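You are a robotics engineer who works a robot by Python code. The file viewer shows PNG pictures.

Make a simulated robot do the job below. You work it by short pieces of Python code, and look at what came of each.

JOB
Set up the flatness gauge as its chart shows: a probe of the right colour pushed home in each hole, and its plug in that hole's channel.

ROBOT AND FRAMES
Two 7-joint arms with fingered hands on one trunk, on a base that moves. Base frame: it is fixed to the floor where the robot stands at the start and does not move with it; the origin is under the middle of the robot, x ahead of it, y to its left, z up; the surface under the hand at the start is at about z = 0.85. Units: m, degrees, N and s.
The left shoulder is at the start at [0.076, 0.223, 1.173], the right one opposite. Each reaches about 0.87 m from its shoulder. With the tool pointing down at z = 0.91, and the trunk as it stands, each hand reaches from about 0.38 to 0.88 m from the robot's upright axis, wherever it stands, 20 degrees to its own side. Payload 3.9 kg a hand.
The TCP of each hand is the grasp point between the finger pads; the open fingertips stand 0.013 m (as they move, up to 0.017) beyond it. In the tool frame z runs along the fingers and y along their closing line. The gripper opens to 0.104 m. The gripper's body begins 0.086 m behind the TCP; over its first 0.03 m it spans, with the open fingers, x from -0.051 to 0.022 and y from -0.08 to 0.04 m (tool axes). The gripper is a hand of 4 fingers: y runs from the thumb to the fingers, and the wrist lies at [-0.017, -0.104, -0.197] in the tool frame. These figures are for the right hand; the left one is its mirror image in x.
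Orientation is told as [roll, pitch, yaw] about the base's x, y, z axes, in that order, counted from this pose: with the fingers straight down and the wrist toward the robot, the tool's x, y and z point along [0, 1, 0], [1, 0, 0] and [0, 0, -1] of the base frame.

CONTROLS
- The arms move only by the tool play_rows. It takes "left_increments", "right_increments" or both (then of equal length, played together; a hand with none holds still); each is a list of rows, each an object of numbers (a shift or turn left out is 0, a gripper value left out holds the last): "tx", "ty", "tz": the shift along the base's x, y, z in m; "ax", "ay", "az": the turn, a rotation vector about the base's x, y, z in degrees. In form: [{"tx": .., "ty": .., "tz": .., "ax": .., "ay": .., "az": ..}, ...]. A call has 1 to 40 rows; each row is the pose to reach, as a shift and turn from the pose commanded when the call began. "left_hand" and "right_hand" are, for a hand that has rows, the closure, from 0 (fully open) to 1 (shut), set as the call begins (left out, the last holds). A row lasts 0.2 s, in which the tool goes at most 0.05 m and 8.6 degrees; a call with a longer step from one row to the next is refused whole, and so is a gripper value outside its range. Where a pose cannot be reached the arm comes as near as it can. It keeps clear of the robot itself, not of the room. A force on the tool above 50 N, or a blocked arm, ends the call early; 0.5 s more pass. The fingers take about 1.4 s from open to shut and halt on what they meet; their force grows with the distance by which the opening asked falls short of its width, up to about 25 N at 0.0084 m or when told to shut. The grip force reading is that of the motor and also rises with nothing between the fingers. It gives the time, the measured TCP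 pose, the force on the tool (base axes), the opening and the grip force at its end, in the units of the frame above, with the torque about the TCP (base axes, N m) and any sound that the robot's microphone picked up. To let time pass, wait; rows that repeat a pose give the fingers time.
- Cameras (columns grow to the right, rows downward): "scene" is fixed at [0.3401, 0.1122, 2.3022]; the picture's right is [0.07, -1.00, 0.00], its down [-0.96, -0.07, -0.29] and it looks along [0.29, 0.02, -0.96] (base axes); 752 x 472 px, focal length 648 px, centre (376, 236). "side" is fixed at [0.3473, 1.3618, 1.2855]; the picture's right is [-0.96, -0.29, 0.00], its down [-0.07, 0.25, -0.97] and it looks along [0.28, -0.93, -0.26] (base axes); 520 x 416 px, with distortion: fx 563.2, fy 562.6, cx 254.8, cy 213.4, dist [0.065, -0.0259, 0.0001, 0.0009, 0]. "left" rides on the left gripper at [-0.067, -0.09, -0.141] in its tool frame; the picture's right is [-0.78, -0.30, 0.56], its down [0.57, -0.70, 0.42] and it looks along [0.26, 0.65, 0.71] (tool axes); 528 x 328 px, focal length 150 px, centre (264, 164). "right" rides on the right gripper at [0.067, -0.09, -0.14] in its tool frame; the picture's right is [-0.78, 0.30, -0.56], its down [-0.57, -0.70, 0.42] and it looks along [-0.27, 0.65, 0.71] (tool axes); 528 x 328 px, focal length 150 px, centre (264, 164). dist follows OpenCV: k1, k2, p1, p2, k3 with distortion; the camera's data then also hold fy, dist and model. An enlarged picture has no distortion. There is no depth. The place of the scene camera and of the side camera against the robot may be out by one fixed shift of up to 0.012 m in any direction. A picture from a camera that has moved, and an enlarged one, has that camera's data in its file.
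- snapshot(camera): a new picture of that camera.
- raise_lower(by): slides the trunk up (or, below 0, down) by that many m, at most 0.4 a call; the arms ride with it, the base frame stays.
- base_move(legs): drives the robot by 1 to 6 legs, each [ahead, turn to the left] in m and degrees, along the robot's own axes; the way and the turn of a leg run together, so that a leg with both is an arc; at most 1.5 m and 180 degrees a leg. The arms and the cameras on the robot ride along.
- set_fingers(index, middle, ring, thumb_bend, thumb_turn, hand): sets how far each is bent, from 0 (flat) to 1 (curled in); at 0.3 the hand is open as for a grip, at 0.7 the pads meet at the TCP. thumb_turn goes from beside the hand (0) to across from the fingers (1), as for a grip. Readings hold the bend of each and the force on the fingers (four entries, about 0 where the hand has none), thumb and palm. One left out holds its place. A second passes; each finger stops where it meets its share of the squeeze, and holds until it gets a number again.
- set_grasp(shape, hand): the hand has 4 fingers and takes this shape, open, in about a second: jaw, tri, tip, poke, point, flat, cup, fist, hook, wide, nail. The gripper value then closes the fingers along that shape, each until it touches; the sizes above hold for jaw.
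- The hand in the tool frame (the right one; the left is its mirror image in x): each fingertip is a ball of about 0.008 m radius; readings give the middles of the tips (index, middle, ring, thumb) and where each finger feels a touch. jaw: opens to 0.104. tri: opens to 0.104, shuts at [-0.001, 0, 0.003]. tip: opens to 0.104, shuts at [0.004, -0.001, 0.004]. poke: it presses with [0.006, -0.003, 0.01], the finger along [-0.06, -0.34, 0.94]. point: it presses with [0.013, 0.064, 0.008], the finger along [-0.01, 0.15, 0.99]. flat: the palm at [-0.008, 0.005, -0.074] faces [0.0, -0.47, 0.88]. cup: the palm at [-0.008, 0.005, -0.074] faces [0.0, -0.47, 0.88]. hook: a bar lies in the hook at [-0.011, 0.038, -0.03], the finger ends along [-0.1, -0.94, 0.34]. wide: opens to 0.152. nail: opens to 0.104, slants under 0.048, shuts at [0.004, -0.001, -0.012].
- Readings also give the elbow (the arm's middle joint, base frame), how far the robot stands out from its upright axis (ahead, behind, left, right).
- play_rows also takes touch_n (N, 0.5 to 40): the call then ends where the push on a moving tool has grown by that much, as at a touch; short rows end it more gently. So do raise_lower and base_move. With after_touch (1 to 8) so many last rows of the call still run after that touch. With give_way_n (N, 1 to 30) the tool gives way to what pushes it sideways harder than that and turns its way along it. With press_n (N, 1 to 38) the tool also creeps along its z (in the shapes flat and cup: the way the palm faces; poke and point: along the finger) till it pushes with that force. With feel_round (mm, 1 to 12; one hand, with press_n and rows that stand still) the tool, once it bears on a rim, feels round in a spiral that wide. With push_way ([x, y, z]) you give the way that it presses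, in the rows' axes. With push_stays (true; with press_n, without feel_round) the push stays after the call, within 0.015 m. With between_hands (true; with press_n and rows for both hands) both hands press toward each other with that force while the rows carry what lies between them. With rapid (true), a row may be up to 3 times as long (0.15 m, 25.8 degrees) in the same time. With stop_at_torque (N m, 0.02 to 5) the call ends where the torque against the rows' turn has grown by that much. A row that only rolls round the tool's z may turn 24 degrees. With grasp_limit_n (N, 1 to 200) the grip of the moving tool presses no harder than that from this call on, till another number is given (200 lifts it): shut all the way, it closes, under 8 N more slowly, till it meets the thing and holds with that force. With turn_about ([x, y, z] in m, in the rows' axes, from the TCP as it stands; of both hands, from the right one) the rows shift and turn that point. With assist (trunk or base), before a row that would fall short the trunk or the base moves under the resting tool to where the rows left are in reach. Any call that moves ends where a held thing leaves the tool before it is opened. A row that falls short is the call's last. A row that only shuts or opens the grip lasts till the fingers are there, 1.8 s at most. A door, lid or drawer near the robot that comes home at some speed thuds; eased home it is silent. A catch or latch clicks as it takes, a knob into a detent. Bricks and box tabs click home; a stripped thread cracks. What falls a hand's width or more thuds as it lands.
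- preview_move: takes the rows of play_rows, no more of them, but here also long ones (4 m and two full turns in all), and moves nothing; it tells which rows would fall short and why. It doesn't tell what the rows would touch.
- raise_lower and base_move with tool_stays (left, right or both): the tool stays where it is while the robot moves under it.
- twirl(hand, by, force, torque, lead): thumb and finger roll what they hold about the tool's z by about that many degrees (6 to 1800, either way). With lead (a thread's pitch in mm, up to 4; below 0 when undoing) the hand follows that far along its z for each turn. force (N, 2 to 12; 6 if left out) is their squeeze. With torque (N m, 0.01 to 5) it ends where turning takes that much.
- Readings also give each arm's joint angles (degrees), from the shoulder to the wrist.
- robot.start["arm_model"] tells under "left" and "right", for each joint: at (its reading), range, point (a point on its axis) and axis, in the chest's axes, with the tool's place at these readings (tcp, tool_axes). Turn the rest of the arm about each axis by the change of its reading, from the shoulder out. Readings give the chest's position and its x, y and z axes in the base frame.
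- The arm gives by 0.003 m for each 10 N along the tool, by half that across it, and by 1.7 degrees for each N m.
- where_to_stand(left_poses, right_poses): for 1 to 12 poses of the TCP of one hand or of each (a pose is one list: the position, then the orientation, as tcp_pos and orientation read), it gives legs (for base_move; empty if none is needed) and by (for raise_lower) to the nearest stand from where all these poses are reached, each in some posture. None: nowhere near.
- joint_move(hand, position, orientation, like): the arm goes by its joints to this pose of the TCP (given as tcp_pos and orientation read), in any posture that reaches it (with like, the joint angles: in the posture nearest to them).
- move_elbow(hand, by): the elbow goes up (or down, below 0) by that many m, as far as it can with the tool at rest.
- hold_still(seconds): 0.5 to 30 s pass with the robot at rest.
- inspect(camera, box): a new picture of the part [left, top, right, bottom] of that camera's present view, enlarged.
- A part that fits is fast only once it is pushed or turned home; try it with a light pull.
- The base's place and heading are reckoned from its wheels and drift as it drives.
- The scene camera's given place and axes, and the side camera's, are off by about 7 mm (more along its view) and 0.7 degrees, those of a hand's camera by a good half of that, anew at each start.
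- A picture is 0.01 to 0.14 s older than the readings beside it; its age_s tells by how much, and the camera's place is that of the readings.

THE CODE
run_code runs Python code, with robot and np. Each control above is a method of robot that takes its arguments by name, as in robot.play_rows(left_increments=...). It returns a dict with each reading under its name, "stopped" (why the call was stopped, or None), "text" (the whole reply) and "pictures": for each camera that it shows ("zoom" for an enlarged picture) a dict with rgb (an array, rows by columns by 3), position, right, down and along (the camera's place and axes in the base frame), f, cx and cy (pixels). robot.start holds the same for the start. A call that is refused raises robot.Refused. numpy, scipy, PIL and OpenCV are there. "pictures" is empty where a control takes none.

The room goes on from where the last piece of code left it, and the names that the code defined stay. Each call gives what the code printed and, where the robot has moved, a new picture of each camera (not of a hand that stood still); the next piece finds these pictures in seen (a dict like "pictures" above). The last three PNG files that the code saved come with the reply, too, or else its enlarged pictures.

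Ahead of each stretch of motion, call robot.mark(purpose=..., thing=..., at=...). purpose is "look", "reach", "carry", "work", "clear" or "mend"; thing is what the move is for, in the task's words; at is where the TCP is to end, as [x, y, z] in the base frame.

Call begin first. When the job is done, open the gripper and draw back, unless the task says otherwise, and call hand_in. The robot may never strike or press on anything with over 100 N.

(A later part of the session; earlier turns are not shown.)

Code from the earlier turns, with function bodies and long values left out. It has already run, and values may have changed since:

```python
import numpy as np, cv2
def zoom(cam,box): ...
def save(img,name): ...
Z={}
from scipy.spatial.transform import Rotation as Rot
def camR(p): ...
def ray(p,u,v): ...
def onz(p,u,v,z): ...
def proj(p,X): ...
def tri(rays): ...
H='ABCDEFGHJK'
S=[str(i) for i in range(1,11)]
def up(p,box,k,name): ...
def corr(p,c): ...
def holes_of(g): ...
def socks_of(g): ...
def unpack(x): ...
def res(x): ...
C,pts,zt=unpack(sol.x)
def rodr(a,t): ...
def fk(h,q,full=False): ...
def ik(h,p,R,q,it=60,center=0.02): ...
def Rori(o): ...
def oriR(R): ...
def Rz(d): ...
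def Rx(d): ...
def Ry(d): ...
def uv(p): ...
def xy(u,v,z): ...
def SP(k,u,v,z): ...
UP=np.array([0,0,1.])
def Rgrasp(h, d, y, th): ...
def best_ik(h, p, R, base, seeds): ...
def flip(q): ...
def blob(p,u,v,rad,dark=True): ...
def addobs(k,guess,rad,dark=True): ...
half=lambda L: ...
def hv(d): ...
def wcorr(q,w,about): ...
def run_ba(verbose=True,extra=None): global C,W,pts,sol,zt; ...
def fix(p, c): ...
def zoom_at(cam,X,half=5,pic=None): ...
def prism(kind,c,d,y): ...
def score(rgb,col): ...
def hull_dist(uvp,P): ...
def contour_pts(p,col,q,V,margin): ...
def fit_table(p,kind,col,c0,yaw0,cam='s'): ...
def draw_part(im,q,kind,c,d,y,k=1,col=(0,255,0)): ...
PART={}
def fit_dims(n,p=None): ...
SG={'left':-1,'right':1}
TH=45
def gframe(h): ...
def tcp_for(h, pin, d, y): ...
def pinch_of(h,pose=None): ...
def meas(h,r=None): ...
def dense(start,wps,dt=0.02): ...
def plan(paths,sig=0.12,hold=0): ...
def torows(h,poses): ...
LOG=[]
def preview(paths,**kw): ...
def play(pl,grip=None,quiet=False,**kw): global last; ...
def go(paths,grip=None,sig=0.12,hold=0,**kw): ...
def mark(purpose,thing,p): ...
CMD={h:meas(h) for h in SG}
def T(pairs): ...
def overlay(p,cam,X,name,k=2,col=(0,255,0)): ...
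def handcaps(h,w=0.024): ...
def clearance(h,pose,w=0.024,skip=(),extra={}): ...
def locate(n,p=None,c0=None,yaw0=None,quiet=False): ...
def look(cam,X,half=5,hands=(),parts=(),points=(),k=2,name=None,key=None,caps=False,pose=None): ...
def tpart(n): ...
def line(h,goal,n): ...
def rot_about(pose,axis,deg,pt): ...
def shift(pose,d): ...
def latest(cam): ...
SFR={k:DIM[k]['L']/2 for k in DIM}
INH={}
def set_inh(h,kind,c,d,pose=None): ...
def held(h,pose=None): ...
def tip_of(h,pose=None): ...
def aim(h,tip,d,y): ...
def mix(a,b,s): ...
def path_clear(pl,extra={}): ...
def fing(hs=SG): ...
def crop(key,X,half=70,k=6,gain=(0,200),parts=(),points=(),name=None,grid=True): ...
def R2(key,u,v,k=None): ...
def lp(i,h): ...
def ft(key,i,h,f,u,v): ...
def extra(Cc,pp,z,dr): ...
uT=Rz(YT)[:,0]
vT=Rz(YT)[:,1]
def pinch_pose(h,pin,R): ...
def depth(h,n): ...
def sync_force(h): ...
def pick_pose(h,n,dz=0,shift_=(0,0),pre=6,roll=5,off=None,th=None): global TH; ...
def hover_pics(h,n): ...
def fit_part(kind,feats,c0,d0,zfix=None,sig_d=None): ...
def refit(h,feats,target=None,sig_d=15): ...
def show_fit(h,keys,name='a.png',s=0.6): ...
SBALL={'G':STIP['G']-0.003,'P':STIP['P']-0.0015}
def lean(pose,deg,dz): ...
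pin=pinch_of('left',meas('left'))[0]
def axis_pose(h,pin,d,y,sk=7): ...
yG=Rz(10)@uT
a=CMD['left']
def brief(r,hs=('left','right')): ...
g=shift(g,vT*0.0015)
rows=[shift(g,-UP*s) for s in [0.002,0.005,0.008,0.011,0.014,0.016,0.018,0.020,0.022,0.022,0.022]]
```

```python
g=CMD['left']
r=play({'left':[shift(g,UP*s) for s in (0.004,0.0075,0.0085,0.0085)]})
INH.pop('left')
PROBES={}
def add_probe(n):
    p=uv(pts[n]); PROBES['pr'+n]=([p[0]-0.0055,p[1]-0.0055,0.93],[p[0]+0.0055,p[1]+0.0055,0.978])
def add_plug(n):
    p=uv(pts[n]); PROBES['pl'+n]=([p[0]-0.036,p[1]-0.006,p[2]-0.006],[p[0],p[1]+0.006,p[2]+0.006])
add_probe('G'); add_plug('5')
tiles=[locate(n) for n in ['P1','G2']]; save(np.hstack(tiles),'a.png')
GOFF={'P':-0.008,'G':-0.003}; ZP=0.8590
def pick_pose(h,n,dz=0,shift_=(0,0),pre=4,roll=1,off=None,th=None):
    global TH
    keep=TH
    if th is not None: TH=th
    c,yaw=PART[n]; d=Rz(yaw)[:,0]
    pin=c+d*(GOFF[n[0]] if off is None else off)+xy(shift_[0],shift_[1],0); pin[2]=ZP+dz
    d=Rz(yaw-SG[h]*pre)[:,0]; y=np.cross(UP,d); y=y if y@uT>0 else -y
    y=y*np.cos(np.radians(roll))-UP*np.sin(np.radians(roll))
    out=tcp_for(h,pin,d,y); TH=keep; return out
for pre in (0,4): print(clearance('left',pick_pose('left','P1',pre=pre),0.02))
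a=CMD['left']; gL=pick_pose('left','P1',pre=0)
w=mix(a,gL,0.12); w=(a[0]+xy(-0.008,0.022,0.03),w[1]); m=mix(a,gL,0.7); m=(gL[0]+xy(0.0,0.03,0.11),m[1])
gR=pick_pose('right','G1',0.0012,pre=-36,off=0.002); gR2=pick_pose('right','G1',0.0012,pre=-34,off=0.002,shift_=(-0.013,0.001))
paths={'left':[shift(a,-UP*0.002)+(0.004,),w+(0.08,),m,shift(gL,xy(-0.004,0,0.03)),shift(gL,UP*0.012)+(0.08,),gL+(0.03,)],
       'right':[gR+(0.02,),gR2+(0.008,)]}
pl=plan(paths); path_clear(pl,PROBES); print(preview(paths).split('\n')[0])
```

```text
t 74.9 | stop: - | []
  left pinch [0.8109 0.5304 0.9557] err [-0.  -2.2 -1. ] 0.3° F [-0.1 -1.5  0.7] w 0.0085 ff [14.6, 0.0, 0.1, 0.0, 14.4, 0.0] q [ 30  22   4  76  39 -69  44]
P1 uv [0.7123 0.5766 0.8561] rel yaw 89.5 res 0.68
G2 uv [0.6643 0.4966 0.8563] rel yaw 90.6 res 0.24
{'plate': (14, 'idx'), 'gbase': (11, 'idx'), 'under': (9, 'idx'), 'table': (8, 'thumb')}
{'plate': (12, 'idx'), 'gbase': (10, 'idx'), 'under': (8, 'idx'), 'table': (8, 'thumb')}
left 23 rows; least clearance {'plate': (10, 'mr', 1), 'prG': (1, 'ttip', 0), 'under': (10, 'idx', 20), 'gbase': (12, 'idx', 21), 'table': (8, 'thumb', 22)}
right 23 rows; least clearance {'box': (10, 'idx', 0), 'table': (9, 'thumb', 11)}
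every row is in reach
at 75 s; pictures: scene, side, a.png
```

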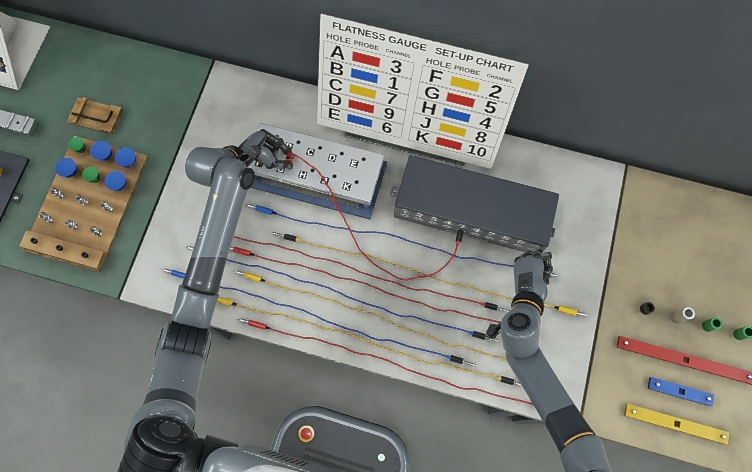

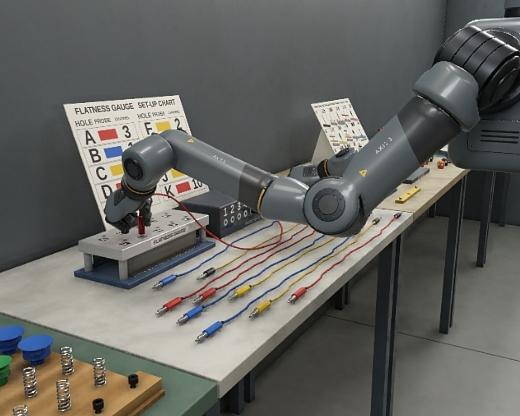

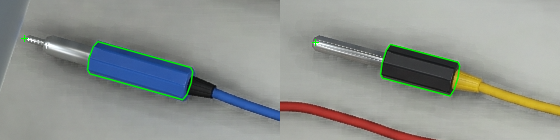

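```python
g=CMD['left']
r=play({'left':[shift(g,UP*s) for s in (0.003,0.003,0.003)]})
a=CMD['left']
paths['left'][0]=(a[0]-UP*0.002-vT*0.001,a[1],0.005)
pl=plan(paths)
mark('reach','probe and plug of the first blue lead',gL[0])
r=play(pl,{'left':0.79,'right':0.76}); fing()
look('left',[pinch_of('left')[0]],15,['left'],[tpart('P1')],name='a.png',key='l_p',k=1)
look('right',[pinch_of('right')[0]],15,['right'],[tpart('G1')],name='b.png',key='r_p')
look('scene',[pinch_of('right')[0]],5,['right'],[tpart('G1')],key='s_p'); crop('s_p',pinch_of('right')[0]-vT*0.01,130,3,(0,230),[tpart('G1')],name='c.png');
```

```text
t 75.6 | stop: - | []
  left pinch [0.812  0.5329 0.9555] err [ 1.   0.3 -4.2] 0.2° F [-0.5 -2.  -0.7] w 0.0084 ff [12.5, 0.0, 0.0, 0.1, 13.7, 0.0] q [ 30  22   4  76  39 -69  44]
t 81.3 | stop: - | []
  left pinch [0.7122 0.5685 0.8606] err [-0.  -0.1  1.6] 0.3° F [-0.1 -0.4  2.3] w 0.0219 ff [0.0, 0.0, 0.0, 0.0, 2.5, 0.0] q [ 24  30 -47  79 -27 -82  51]
  right pinch [ 0.7297 -0.0734  0.8607] err [1.4 0.2 0.5] 0.4° F [ 0.8 -0.6  1.1] w 0.0255 ff [0.0, 0.1, 0.1, 0.1, 0.0, 0.1] q [ 29  62 -67  89 -27 -42  64]
left [[-0.0082, 0.0187, 0.0032], [0.0005, -0.0192, 0.0031]] touch [None, None, None, [-0.0027, -0.0235, 0.013]] [0.0, 0.0, 0.0, 0.0, 2.5, 0.0] [0.62, 0.93, 0.95, 0.61, 1.0]
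right [[0.0078, 0.0182, 0.0039], [0.0001, -0.02, 0.0018]] touch None [0.0, 0.1, 0.1, 0.1, 0.0, 0.1] [0.61, 0.93, 0.95, 0.59, 1.0]
at 81 s; pictures: scene, right, left, side, a.png, b.png, c.png
```

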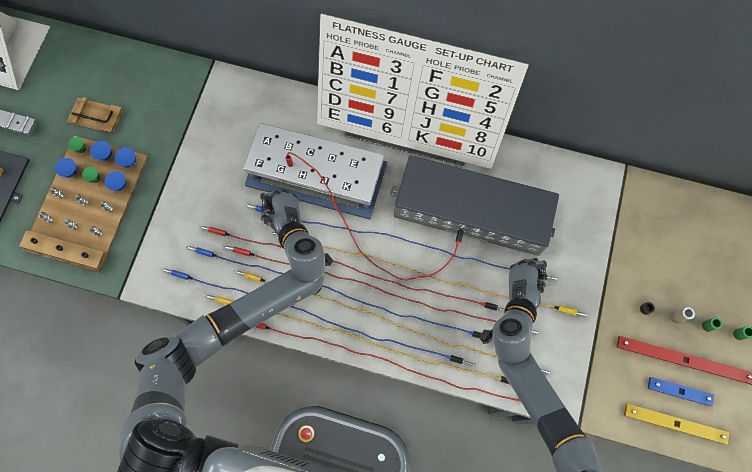

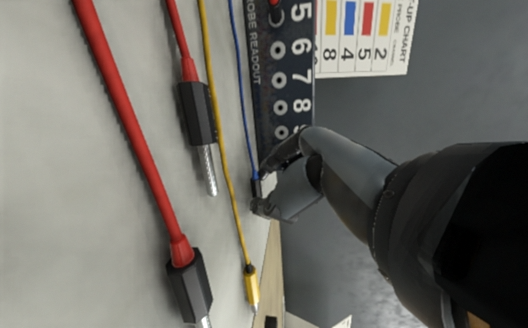

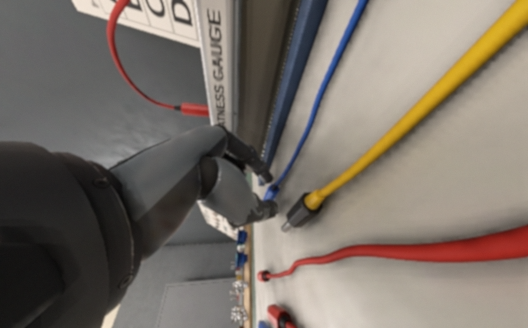

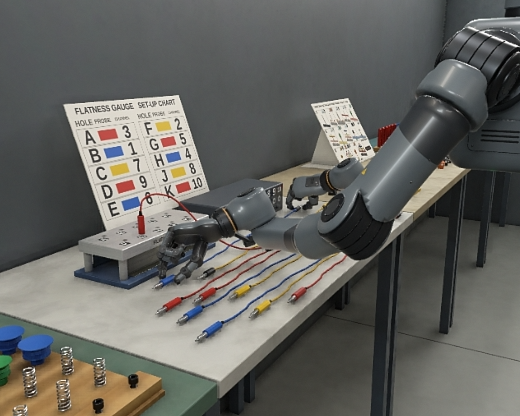

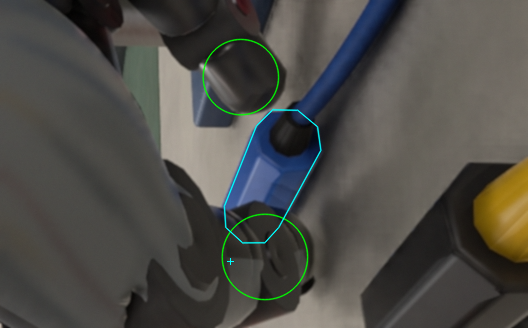

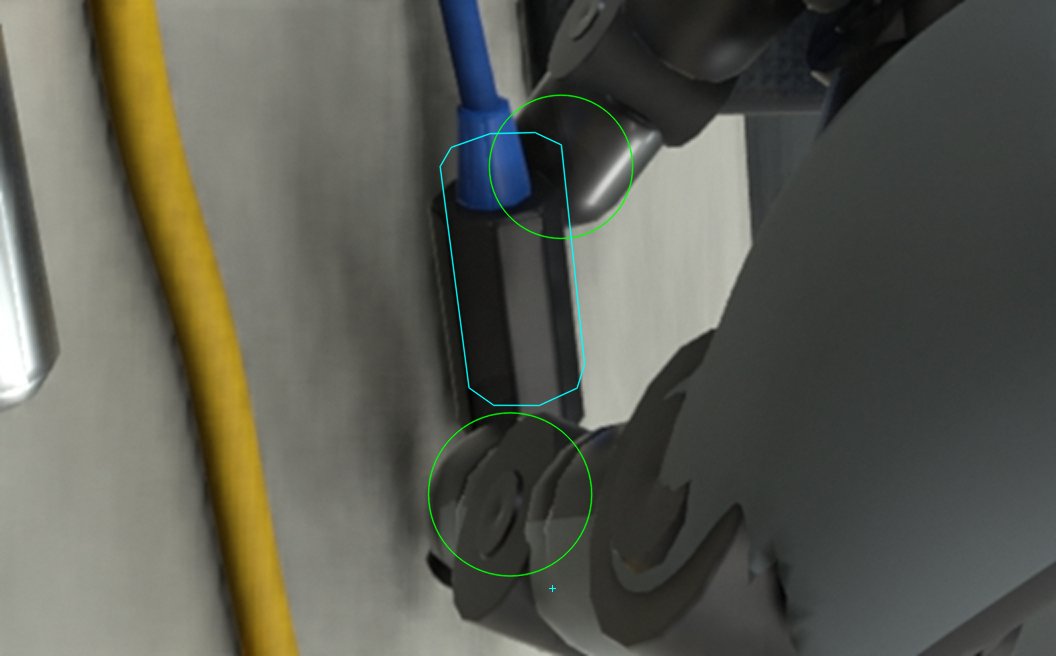

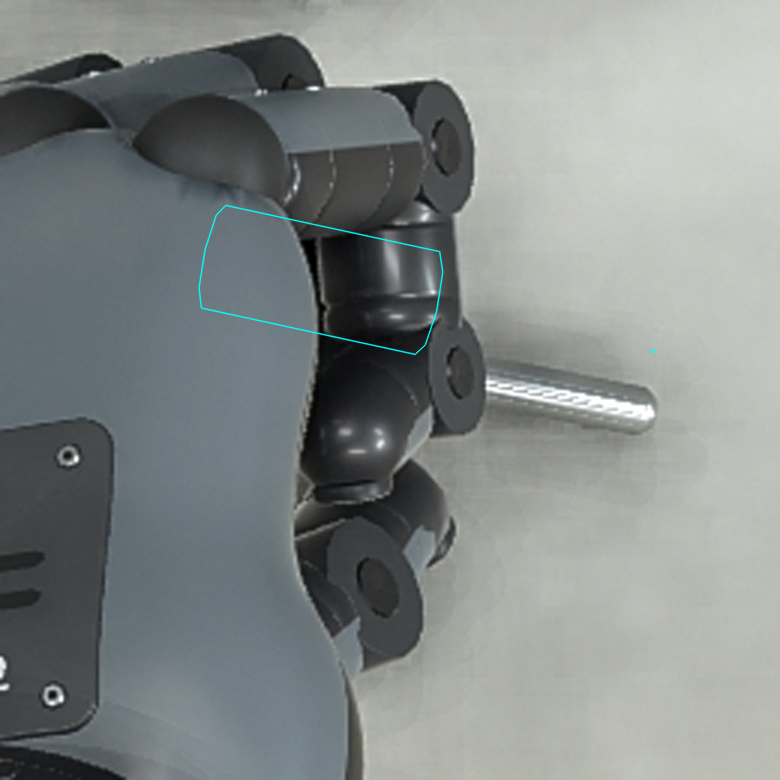

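```python
def brief(r,hs=('left','right')):
    print('t',r['time_s'],'| stop:',(r['stopped'] or '-')[:75],'|',[l for l in r['text'].split('\n') if l.startswith('heard')])
    for h in hs:
        p,R=meas(h,r); e=p-CMD[h][0]; a=np.degrees(Rot.from_matrix(R@CMD[h][1].T).as_rotvec())
        print(' ',h,'pinch',uv(pinch_of(h,(p,R))[0]),'err',np.round(uv(e)*1000,1),'%.1f°'%np.linalg.norm(a),'F',np.round(uv(np.array(r[h+'_wrist_force'])),1),'w',r[h+'_grip_width'],'ff',np.array(r[h+'_finger forces'])[[0,1,2,4]],'q',np.round(r[h+'_joint angles']).astype(int))
g1=pick_pose('right','G1',0.0012,pre=-24,off=0.000,shift_=(-0.022,0)); g2=pick_pose('right','G1',0.0,pre=-4,off=-0.002,shift_=(-0.029,0))
pl=plan({'left':[CMD['left']],'right':[g1+(0.02,),g2+(0.02,)]}); path_clear({'right':pl['right']}); print(clearance('right',g2,0.025))
r=play(pl,{'left':1.0},grasp_limit_n=9); fing()
look('left',[pinch_of('left')[0]],15,['left'],[tpart('P1')],name='a.png',key='l_p',k=1)
look('right',[pinch_of('right')[0]],15,['right'],[],name='b.png',key='r_p',k=1)
look('scene',[pinch_of('right')[0]],5,key='s_p'); crop('s_p',pinch_of('right')[0]-vT*0.01,130,3,(0,230),points=[pinch_of('right')[0],pinch_of('right')[0]+pinch_of('right')[1]*0.045],name='c.png');
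```

```text
right 8 rows; least clearance {'table': (8, 'thumb', 5), 'box': (16, 'idx', 7)}
{'box': (15, 'idx'), 'table': (8, 'thumb')}
t 84.2 | stop: - | []
  left pinch [0.7124 0.569  0.8594] err [0.1 0.4 0.4] 0.3° F [0.4 1.6 2.4] w 0.0094 ff [7.6 0.  0.  4.6] q [ 24  30 -47  79 -27 -82  52]
  right pinch [ 0.7119 -0.07    0.8608] err [-0.3  0.6  1.8] 0.3° F [ 0.2 -0.2  1.6] w 0.0242 ff [0.  0.1 0.  1.7] q [ 32  47 -64  85 -14 -76  61]
left [[-0.0078, 0.0124, 0.0037], [0.0014, -0.0121, 0.0038]] touch [[-0.009, 0.008, 0.0079], None, None, [-0.0029, -0.0072, 0.0036]] [7.6, 0.0, 0.0, 0.0, 4.6, 0.0] [0.67, 0.99, 1.0, 0.67, 1.0]
right [[0.0078, 0.0182, 0.0039], [-0.0001, -0.021, 0.0025]] touch [None, None, None, [0.0026, -0.024, 0.0135]] [0.0, 0.1, 0.0, 0.1, 1.7, 0.0] [0.61, 0.93, 0.95, 0.6, 1.0]
at 84 s; pictures: scene, right, left, side, a.png, b.png, c.png
```

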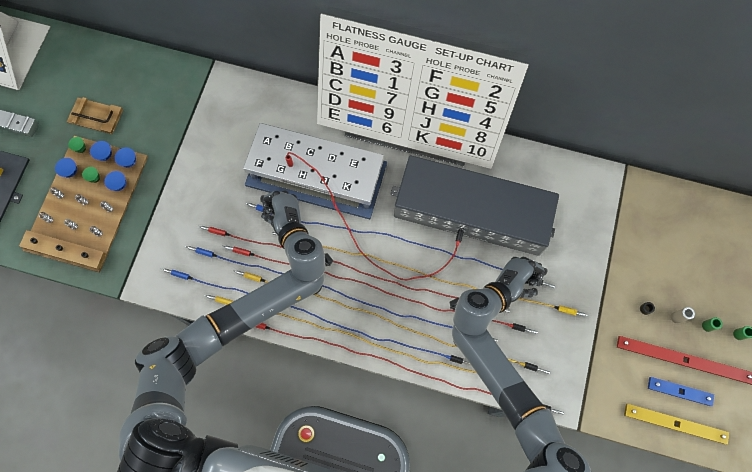

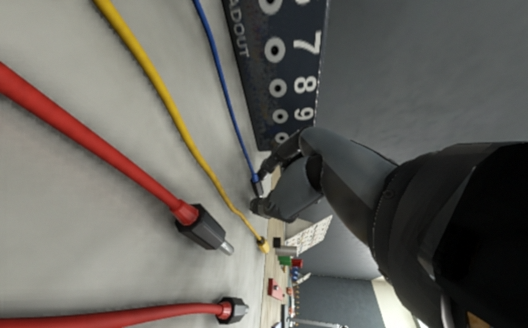

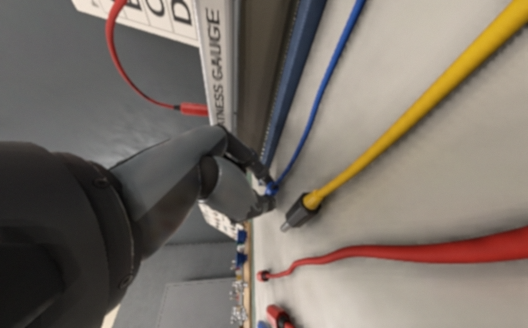

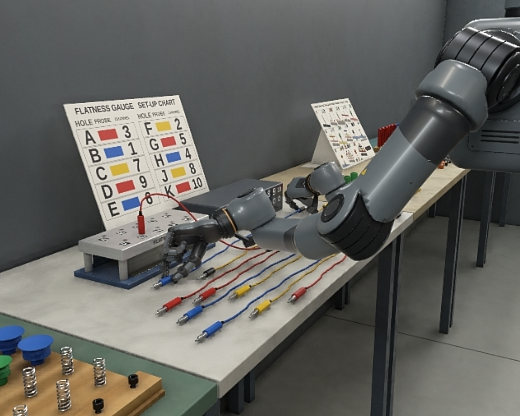

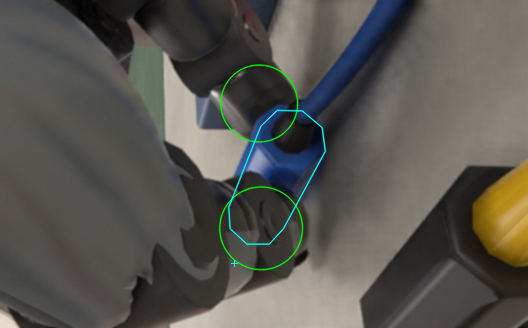

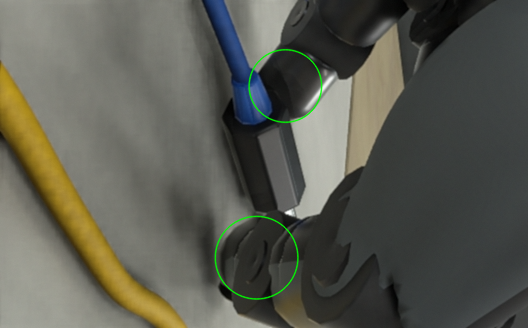

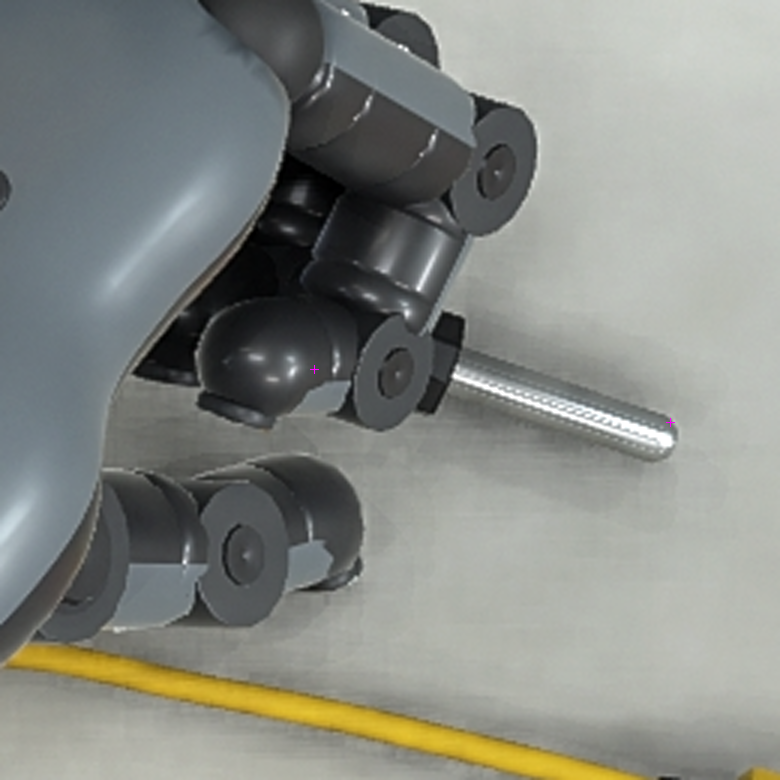

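```python
k_,c,d,y=tpart('P1'); set_inh('left','P',c,Rz(-2)@d)
c,d,e=fit_part('G',[('s_pc',654,437,SBALL['G']),('s_pc',455,364,SFR['G'])],pinch_of('right')[0],-vT,zt+0.00625); print(uv(c),np.degrees(np.arctan2(d@vT,d@uT)),e)
PART['G1']=(c,np.degrees(np.arctan2(d[1],d[0])))
g=pick_pose('right','G1',0,pre=-3,shift_=(-0.004,0)); print(clearance('right',g,0.025),uv(pinch_of('right',g)[0]))
r=play({'right':line('right',g,2)+[g]},{'right':0.80})
r=play({'right':[g]*3},{'right':1.0},grasp_limit_n=9); fing()
look('right',[pinch_of('right')[0]],15,['right'],[],name='b.png',key='r_p',k=1)
look('scene',[pinch_of('right')[0]],5,key='s_p'); crop('s_p',pinch_of('right')[0]-vT*0.01,130,3,(0,230),points=[pinch_of('right')[0],pinch_of('right')[0]+pinch_of('right')[1]*0.045],name='c.png');
```

```text
left in hand: c [8.  0.1 2.9] d(deg y,n) [ 2. -0.]
[ 0.7197 -0.0746  0.8563] -95.21185037111758 [0.1 0.1]
{'box': (6, 'idx'), 'table': (8, 'thumb')} [ 0.7159 -0.0716  0.859 ]
t 85.3 | stop: - | []
  right pinch [ 0.7149 -0.0699  0.8593] err [-1.   1.8  0.3] 0.5° F [ 0.4  1.1 -0.1] w 0.0161 ff [0.2 0.  0.  0.6] q [ 34  41 -63  79 -12 -83  62]
t 86.3 | stop: - | []
  right pinch [ 0.7149 -0.0702  0.8592] err [-1.1  1.5  0.2] 0.5° F [ 0.2 -0.2  0.7] w 0.0133 ff [6.  0.  0.1 6.3] q [ 34  41 -63  79 -12 -83  62]
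left [[-0.0083, 0.0106, 0.0033], [0.0004, -0.0118, 0.0032]] touch [[-0.008, 0.0072, 0.0072], None, None, [-0.0017, -0.0065, 0.0042]] [10.6, 0.0, 0.1, 0.1, 7.5, 0.1] [0.68, 1.0, 1.0, 0.67, 1.0]
right [[0.0082, 0.0099, 0.0032], [-0.0004, -0.0122, 0.0017]] touch [[0.0076, 0.005, 0.0038], None, None, [0.0032, -0.0072, 0.0043]] [6.0, 0.0, 0.1, 0.1, 6.3, 0.1] [0.7, 1.0, 1.0, 0.66, 1.0]
at 86 s; pictures: scene, right, side, b.png, c.png
```

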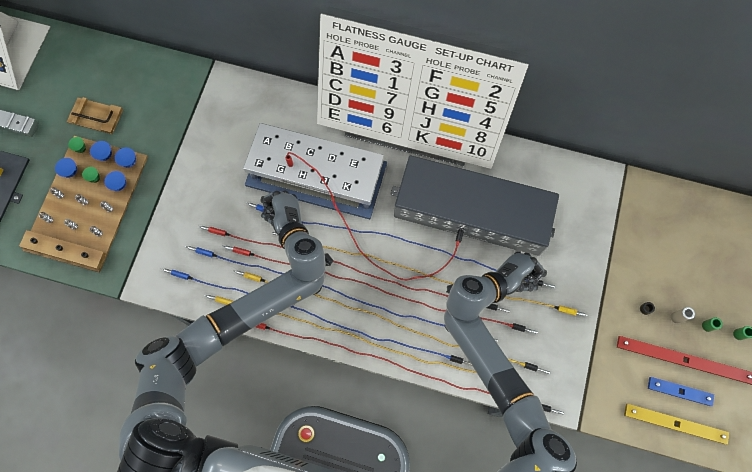

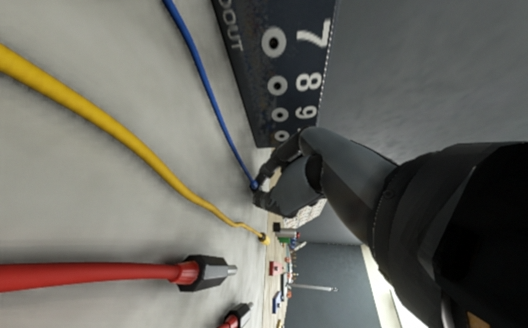

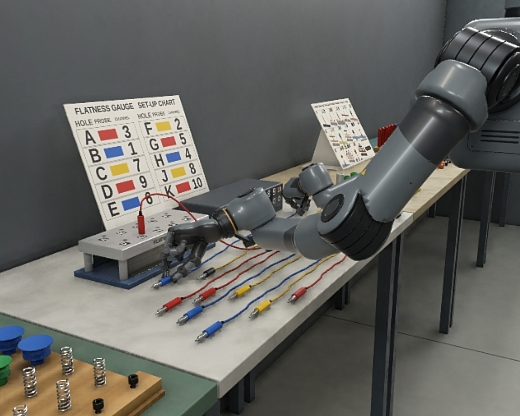

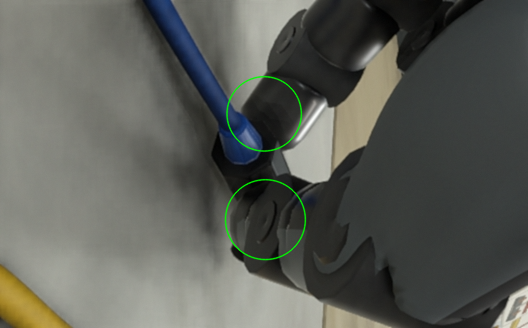

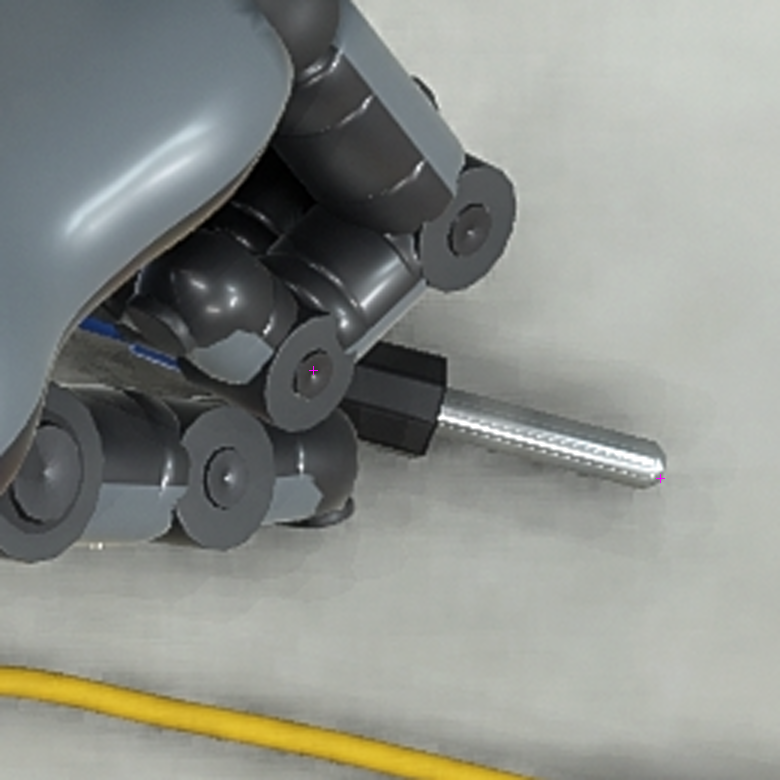

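```python
c,d,e=fit_part('G',[('s_pc',642,463,SBALL['G']),('s_pc',437,408,SFR['G'])],pinch_of('right')[0],-vT,zt+0.00625); set_inh('right','G',c,d)
def plugbox(n):
    p=uv(pts[n]); return ([p[0]-0.036,p[1]-0.0058,p[2]-0.0058],[p[0],p[1]+0.0058,p[2]+0.0058])
for roll in (-30,-20,-10,0,10,20):
    y=vT*np.cos(np.radians(roll))-UP*np.sin(np.radians(roll))
    g=axis_pose('right',pts['6']-uT*0.020,uT,y)
    print(roll,[clearance('right',g,w,extra={'L':plugbox('5'),'R':plugbox('7')}) for w in (0.010,0.017)])
for a_ in (0,15,30): print(a_,clearance('left',axis_pose('left',pts['E']+UP*0.027,-UP,Rz(a_)@uT),0.02,extra=PROBES))
```

```text
right in hand: c [ 3.   0.4 -2.7] d(deg y,n) [2.3 0. ]
-30 [{'box': (9, 'mr'), 'table': (20, 'cam'), 'L': (7, 'itip'), 'R': (-9, 'thumb')}, {'box': (9, 'mr'), 'table': (20, 'cam'), 'L': (5, 'itip'), 'R': (-8, 'thumb')}]
-20 [{'box': (10, 'itip'), 'L': (4, 'itip'), 'R': (-9, 'thumb')}, {'box': (9, 'itip'), 'L': (2, 'itip'), 'R': (-8, 'ttip')}]
-10 [{'box': (10, 'itip'), 'L': (1, 'itip'), 'R': (-9, 'thumb')}, {'box': (9, 'itip'), 'L': (-1, 'itip'), 'R': (-8, 'ttip')}]
0 [{'box': (9, 'mr'), 'L': (-4, 'idx'), 'R': (-7, 'thumb')}, {'box': (9, 'mr'), 'L': (-5, 'itip'), 'R': (-7, 'ttip')}]
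10 [{'box': (7, 'mr'), 'L': (-8, 'idx'), 'R': (-3, 'thumb')}, {'box': (7, 'mr'), 'L': (-8, 'itip'), 'R': (-3, 'ttip')}]
20 [{'box': (5, 'mr'), 'L': (-12, 'idx'), 'R': (2, 'ttip')}, {'box': (5, 'mr'), 'L': (-13, 'idx'), 'R': (0, 'ttip')}]
0 {'plate': (11, 'mr'), 'chart': (8, 'idx')}
15 {'plate': (11, 'mr'), 'chart': (18, 'idx')}
30 {'plate': (11, 'mr')}
at 86 s; pictures: none, as the robot has not moved
```

```python
i=[j for j,(c_,r_) in enumerate(LOG) if abs(r_['time_s']-59.1)<0.05][0]
p,R,T_=lp(i,'left'); print(T_)
def intool(X): return R.T@(X-p)
def onx(key,u,v,x):
    o,d=R2(key,u,v); o=intool(o); d=R.T@d; return o+d*(x-o[0])/d[0]
print('thumb IP cap tri',intool(tri([R2('d_l7',665,315),R2('s_l7',820,586)])[0]))
print('ring PIP cap',intool(tri([R2('d_l7',426,38),R2('s_l7',764,340)])[0]),'ring DIP cap',intool(tri([R2('d_l7',600,68),R2('s_l7',767,478)])[0]))
for x in (0.008,0.010): print('thumb IP',onx('d_l7',665,315,x),'MCP',onx('d_l7',825,150,x+0.003),'nail',onx('d_l7',578,505,-0.002))
for x in (-0.002,0.0): print('index DIP',onx('d_l7',448,290,x))
j=len(LOG)-1; p,R,T_=lp(j,'right'); print(T_)
look('right',[pinch_of('right')[0]+UP*0.02],30,key='r_f',name='a.png')
look('side',[pinch_of('left')[0]+UP*0.02],5,key='d_f',name='b.png');
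```

```text
[[-0.0084  0.0107  0.0039]
 [ 0.0115 -0.0041 -0.0506]
 [ 0.0304 -0.0063 -0.059 ]
 [ 0.0011 -0.015   0.0029]]
thumb IP cap tri [ 0.0086 -0.0202 -0.0186]
ring PIP cap [ 0.0396  0.0215 -0.036 ] ring DIP cap [ 0.0365 -0.0049 -0.043 ]
thumb IP [ 0.008  -0.0204 -0.0187] MCP [ 0.011  -0.0311 -0.0508] nail [-0.002  -0.0188  0.0108]
thumb IP [ 0.01   -0.0216 -0.0184] MCP [ 0.013  -0.0322 -0.0504] nail [-0.002  -0.0188  0.0108]
index DIP [-0.002   0.0202 -0.0103]
index DIP [ 0.     0.019 -0.01 ]
[[ 0.0082  0.0099  0.0032]
 [-0.0109 -0.0029 -0.0573]
 [-0.0296 -0.005  -0.0645]
 [-0.0004 -0.0122  0.0017]]
at 86 s; pictures: a.png, b.png
```

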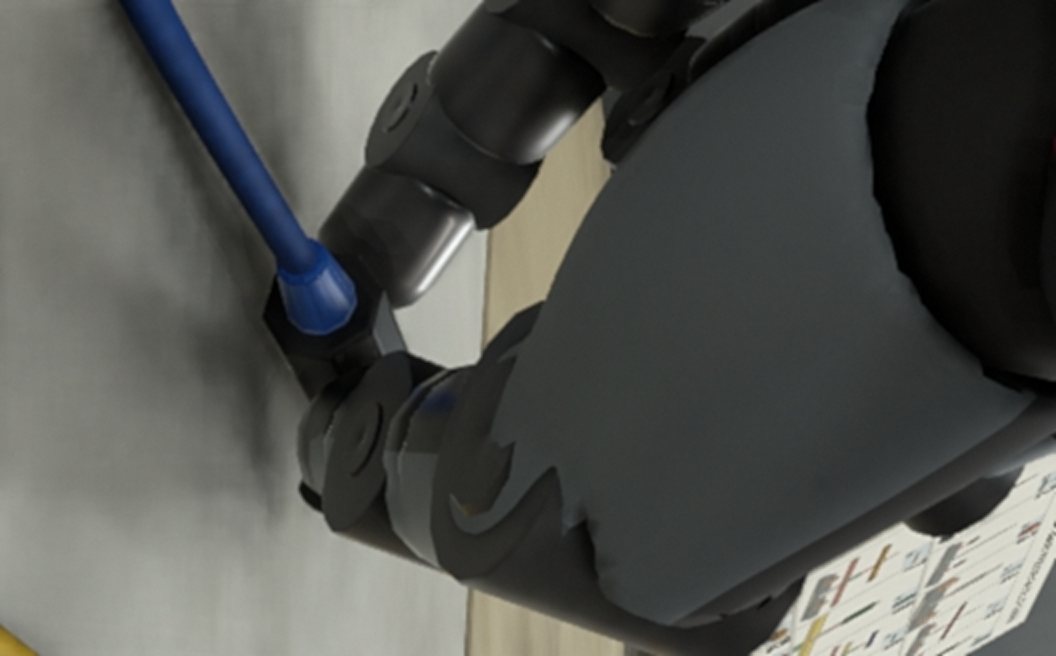

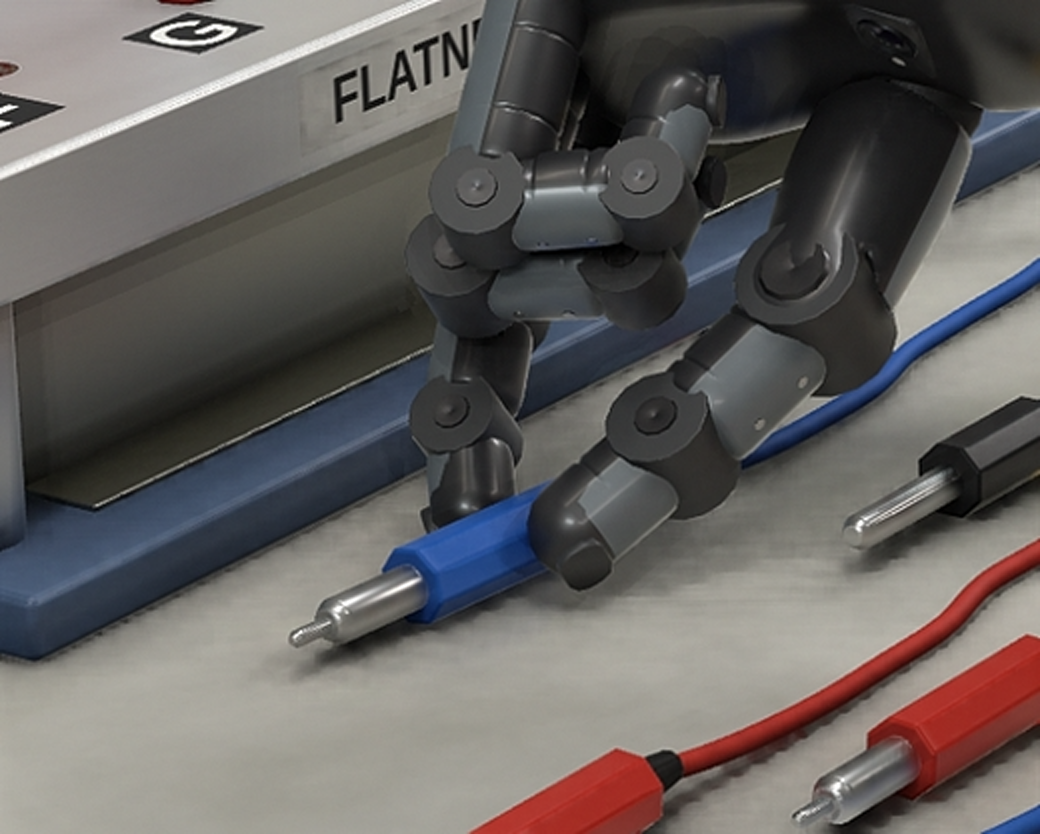

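```python
def handcaps(h,w=0.024):
    s=SG[h]; cs=[]; e=(w-0.009)/2; A=lambda x,y,z:np.array([s*x,y,z])
    ti=A(0.008,0.0107+e*1.15,0.004); tt=A(-0.0006,-0.0135-e*0.95,0.0028)
    mi=A(0.013,0.029,-0.077); pi_=A(0.011,0.033+e*0.45,-0.034); di=A(0.009,0.020+e*0.9,-0.011)
    cs+=[('idx',mi,pi_,0.0095),('idx',pi_,di,0.008),('itip',di,ti,0.0075),('idip',di+A(-0.005,0,0),di+A(0.005,0,0),0.0075),('itip',ti+A(-0.003,0.007,0.003),ti+A(0.003,0.004,0.008),0.002)]
    for x,dz,dy in ((-0.011,0.005,0.003),(-0.032,0,0)):
        m=A(x,0.029+dy,-0.078+dz*0.6); p=A(x,0.024+dy,-0.034+dz); d=A(x,-0.003+dy,-0.039+dz*1.6); t=A(x,-0.007+dy,-0.056+dz*1.8)
        cs+=[('mr',m,p,0.0105),('mr',p,d,0.0105),('mr',d,t,0.008)]
    tb=A(0.002,-0.026,-0.09); tm=A(0,-0.031-e*0.35,-0.051); td=A(0,-0.0195-e*0.7,-0.0186)
    cs+=[('thumb',tb,tm,0.015),('thumb',tm,td,0.0095),('ttip',td,tt,0.0085),('tip_ip',td+A(-0.005,0,0),td+A(0.005,0,0),0.0088),('ttip',tt+A(-0.003,-0.008,0.003),tt+A(0.003,-0.004,0.009),0.002)]
    for x in (0.008,-0.013,-0.034): cs.append(('palm',A(x,0.02,-0.087),A(x*0.8,-0.03,-0.118),0.017))
    cs.append(('wrist',A(-0.017,-0.055,-0.132),A(-0.017,-0.104,-0.197),0.042))
    cs.append(('cam',A(0.067,-0.09,-0.14),A(0.07,-0.1,-0.152),0.022))
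    return cs
def plugbox(n):
    p=uv(pts[n]); return {'pl'+n:([p[0]-0.0275,p[1]-0.0058,p[2]-0.0058],[p[0],p[1]+0.0058,p[2]+0.0058]),'rl'+n:([p[0]-0.05,p[1]-0.003,p[2]-0.004],[p[0],p[1]+0.003,p[2]+0.003])}
def add_plug(n): PROBES.update(plugbox(n))
add_plug('5')
for TH in (45,38):
  for roll in (-10,0,10):
    y=vT*np.cos(np.radians(roll))-UP*np.sin(np.radians(roll))
    g=axis_pose('right',pts['6']-uT*0.021,uT,y)
    print(TH,roll,[{k:v[0] for k,v in clearance('right',g,w,extra={**plugbox('5'),**plugbox('7')}).items()} for w in (0.009,0.016)])
TH=45
```

```text
45 -10 [{'box': 12, 'pl5': 2, 'rl5': 5, 'pl7': 2, 'rl7': 3}, {'box': 11, 'pl5': 2, 'rl5': 4, 'pl7': 0, 'rl7': 0}]
45 0 [{'box': 12, 'pl5': -1, 'rl5': 1, 'pl7': 3, 'rl7': 6}, {'box': 11, 'pl5': -2, 'rl5': -1, 'pl7': 0, 'rl7': 3}]
45 10 [{'box': 11, 'pl5': -3, 'rl5': -2, 'pl7': 3, 'rl7': 6}, {'box': 11, 'pl5': -5, 'rl5': -5, 'pl7': 0, 'rl7': 3}]
38 -10 [{'box': 8, 'pl5': 3, 'rl5': 6, 'pl7': 2, 'rl7': 3}, {'box': 8, 'pl5': 2, 'rl5': 6, 'pl7': 0, 'rl7': 1}]
38 0 [{'box': 7, 'pl5': 0, 'rl5': 2, 'pl7': 3, 'rl7': 6}, {'box': 7, 'pl5': -2, 'rl5': 1, 'pl7': 0, 'rl7': 3}]
38 10 [{'box': 5, 'pl5': -3, 'rl5': -1, 'pl7': 3, 'rl7': 6}, {'box': 5, 'pl5': -5, 'rl5': -4, 'pl7': 0, 'rl7': 3}]
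at 86 s; pictures: none, as the robot has not moved
```

```python
def yroll(roll,s=1): return s*vT*np.cos(np.radians(roll))-UP*np.sin(np.radians(roll))
yE=Rz(18)@uT; y6=yroll(-14)
gL=aim('left',pts['E']+UP*0.008,-UP,yE); gR=aim('right',pts['6']-uT*0.008,uT,y6)
a=CMD['left']; w1=(a[0]+xy(-0.012,0,0.055),mix(a,gL,0.08)[1]); m=(xy(0.75,0.49,1.06),mix(a,gL,0.55)[1]); m2=(gL[0]+xy(-0.015,-0.005,0.06),gL[1])
b_=CMD['right']; w2=(b_[0]+xy(-0.008,0.012,0.03),mix(b_,gR,0.15)[1]); w3=(gR[0]+xy(-0.035,-0.02,0.01),mix(b_,gR,0.85)[1])
paths={'left':[shift(a,UP*0.005)+(0.02,),w1+(0.1,),m,m2,gL+(0.08,)],'right':[shift(b_,UP*0.005)+(0.02,),w2+(0.08,),w3,shift(gR,-uT*0.015)+(0.1,),gR+(0.05,)]}
pl=plan(paths); path_clear(pl,PROBES); print(preview(paths).split('\n')[0])
mark('carry','blue lead: probe to hole E, plug to channel 6',gL[0])
r=play(pl); fing()
hover_pics('left','E')
look('left',[pinch_of('left')[0]],15,[],[held('left',meas('left'))],[pts[n] for n in H],name='c.png',key='l_h',k=1);
```

```text
left 23 rows; least clearance {'gbase': (16, 'idip', 0), 'under': (20, 'idx', 0), 'table': (11, 'idip', 0), 'tip-table': (7, '', 0), 'tip-plate': (8, '', 22)}
right 23 rows; least clearance {'box': (17, 'idx', 0), 'table': (10, 'idip', 0), 'tip-table': (7, '', 0), 'rl5': (8, 'itip', 21), 'tip-box': (8, '', 22)}
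every row is in reach
t 91.4 | stop: - | []
  left pinch [0.8693 0.3786 0.9929] err [ 1.1 -1.4 -1.6] 0.6° F [-0.8  0.7  0.1] w 0.0106 ff [3.6 0.  0.  3.7] q [ 39  12 -12  72  19 -60  70]
  right pinch [0.7251 0.0881 0.8934] err [0.9 0.2 1.2] 0.6° F [ 0.  -0.5  0.2] w 0.012 ff [6.  0.  0.1 6.1] q [ 10  34 -20  76 -62  32  52]
left [[-0.0085, 0.0115, 0.0041], [-0.0007, -0.0122, 0.0028]] touch [[-0.0066, 0.0056, 0.0039], None, None, [-0.003, -0.0069, 0.0042]] [3.6, 0.0, 0.0, 0.1, 3.7, 0.2] [0.67, 0.99, 1.0, 0.67, 1.0]
right [[0.0082, 0.0099, 0.0032], [0.0004, -0.0119, 0.0012]] touch [[0.0075, 0.0043, 0.0039], None, None, [0.0042, -0.0074, 0.0046]] [6.0, 0.0, 0.1, 0.1, 6.1, 0.0] [0.7, 1.0, 1.0, 0.66, 1.0]
at 91 s; pictures: scene, right, left, side, a.png, b.png, c.png
```

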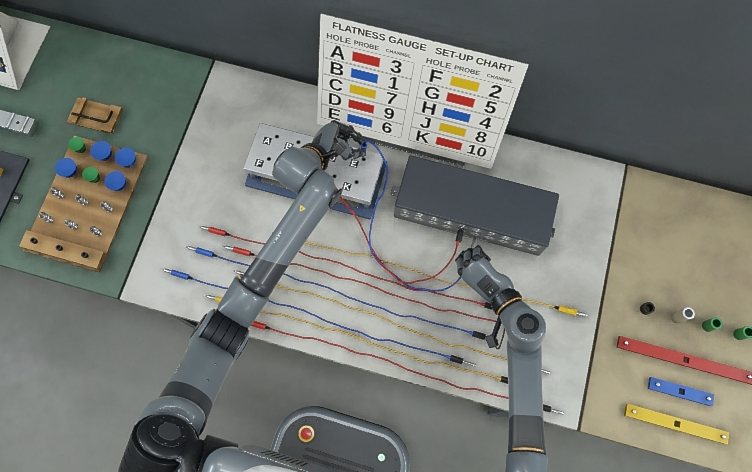

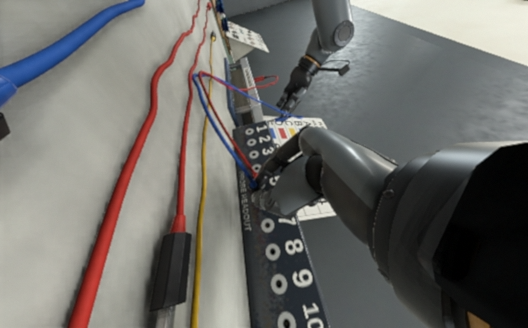

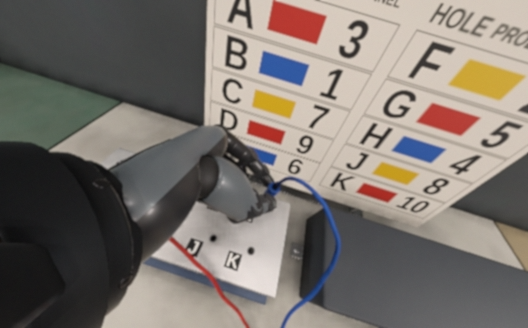

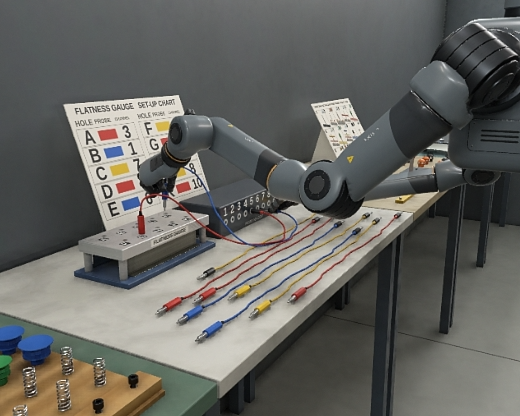

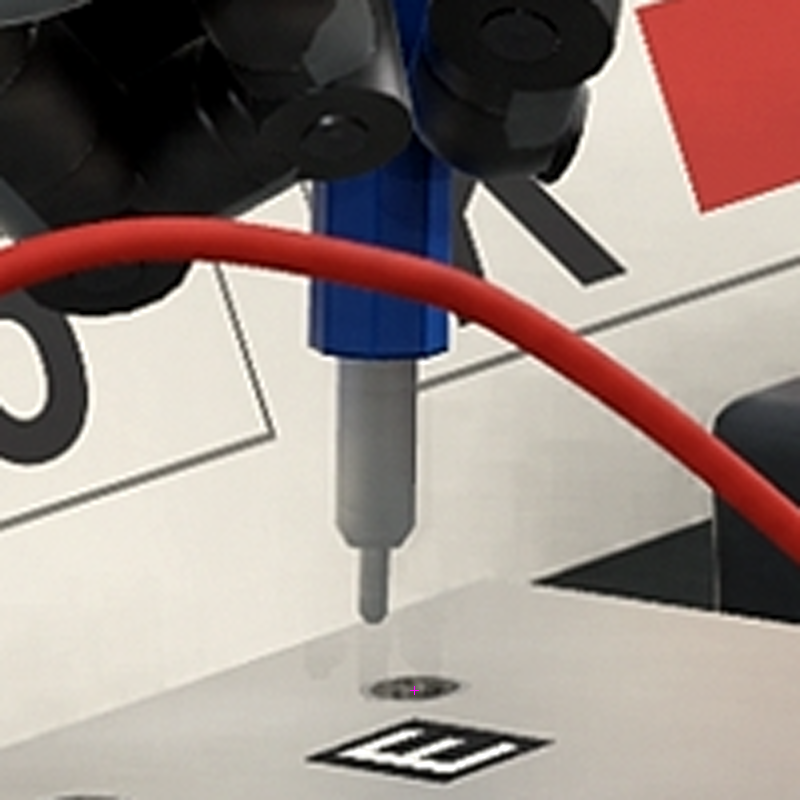

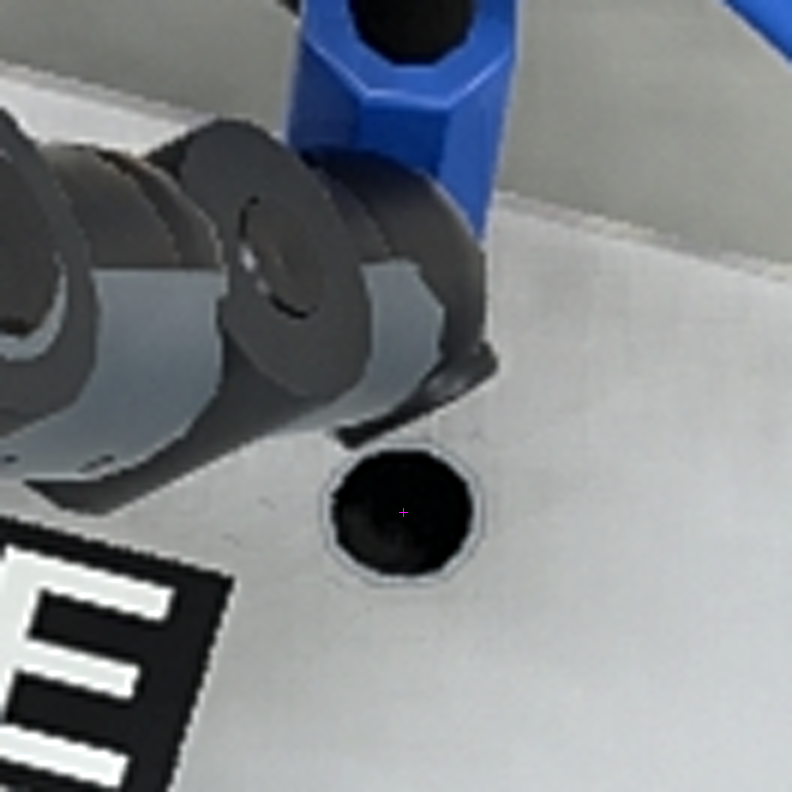

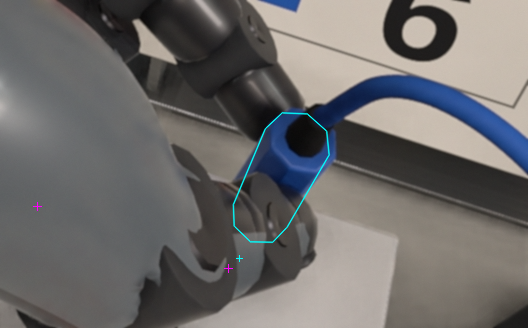

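```python
def R2(key,u,v,k=None):
    k=k or (1 if key.endswith('c') else Z[key].get('k',2))
    return ray(fix(Z[key],Z[key]['cam']),(u+0.5)/k-0.5,(v+0.5)/k-0.5)
Z['l_h']['k']=1
refit('left',[('d_hc',373,609,SBALL['P']),('d_hc',379,348,SFR['P']),('d_hc',375,520,None),('s_hc',410,5,-SFR['P']),('s_hc',374,240,None),('l_h',304,139,-SFR['P'])],'E')
def plug_pics(h,n):
    t=tip_of(h); d=held(h)[2]
    look('side',[t-d*0.02],5,key='d_k'); look('scene',[t],5,key='s_k')
    a=crop('d_k',t-d*0.028,85,5,(10,170),points=[pts[n]]); b=crop('s_k',t-d*0.008,53,8,(20,170),points=[pts[n]])
    save(a[150:700],'a.png'); save(b,'b.png'); 
    z=Z['d_kc']; z['rgb']=z['rgb'][150:700]; z['cy']-=150
plug_pics('right','6')
look('right',[pinch_of('right')[0]],15,[],[held('right',meas('right'))],[pts[n] for n in S],name='c.png',key='r_k',k=1); Z['r_k']['k']=1
```

```text
res mm [0.4 0.5 0.  0.1 0.1 1.2]
left in hand: c [8.8 1.3 3.2] d(deg y,n) [ 3.8 -4.4]
dir uv [  0.3   4.7 -57.1] tip-target mm [1.5 4.1 7.3]
at 91 s; pictures: a.png, b.png, c.png
```

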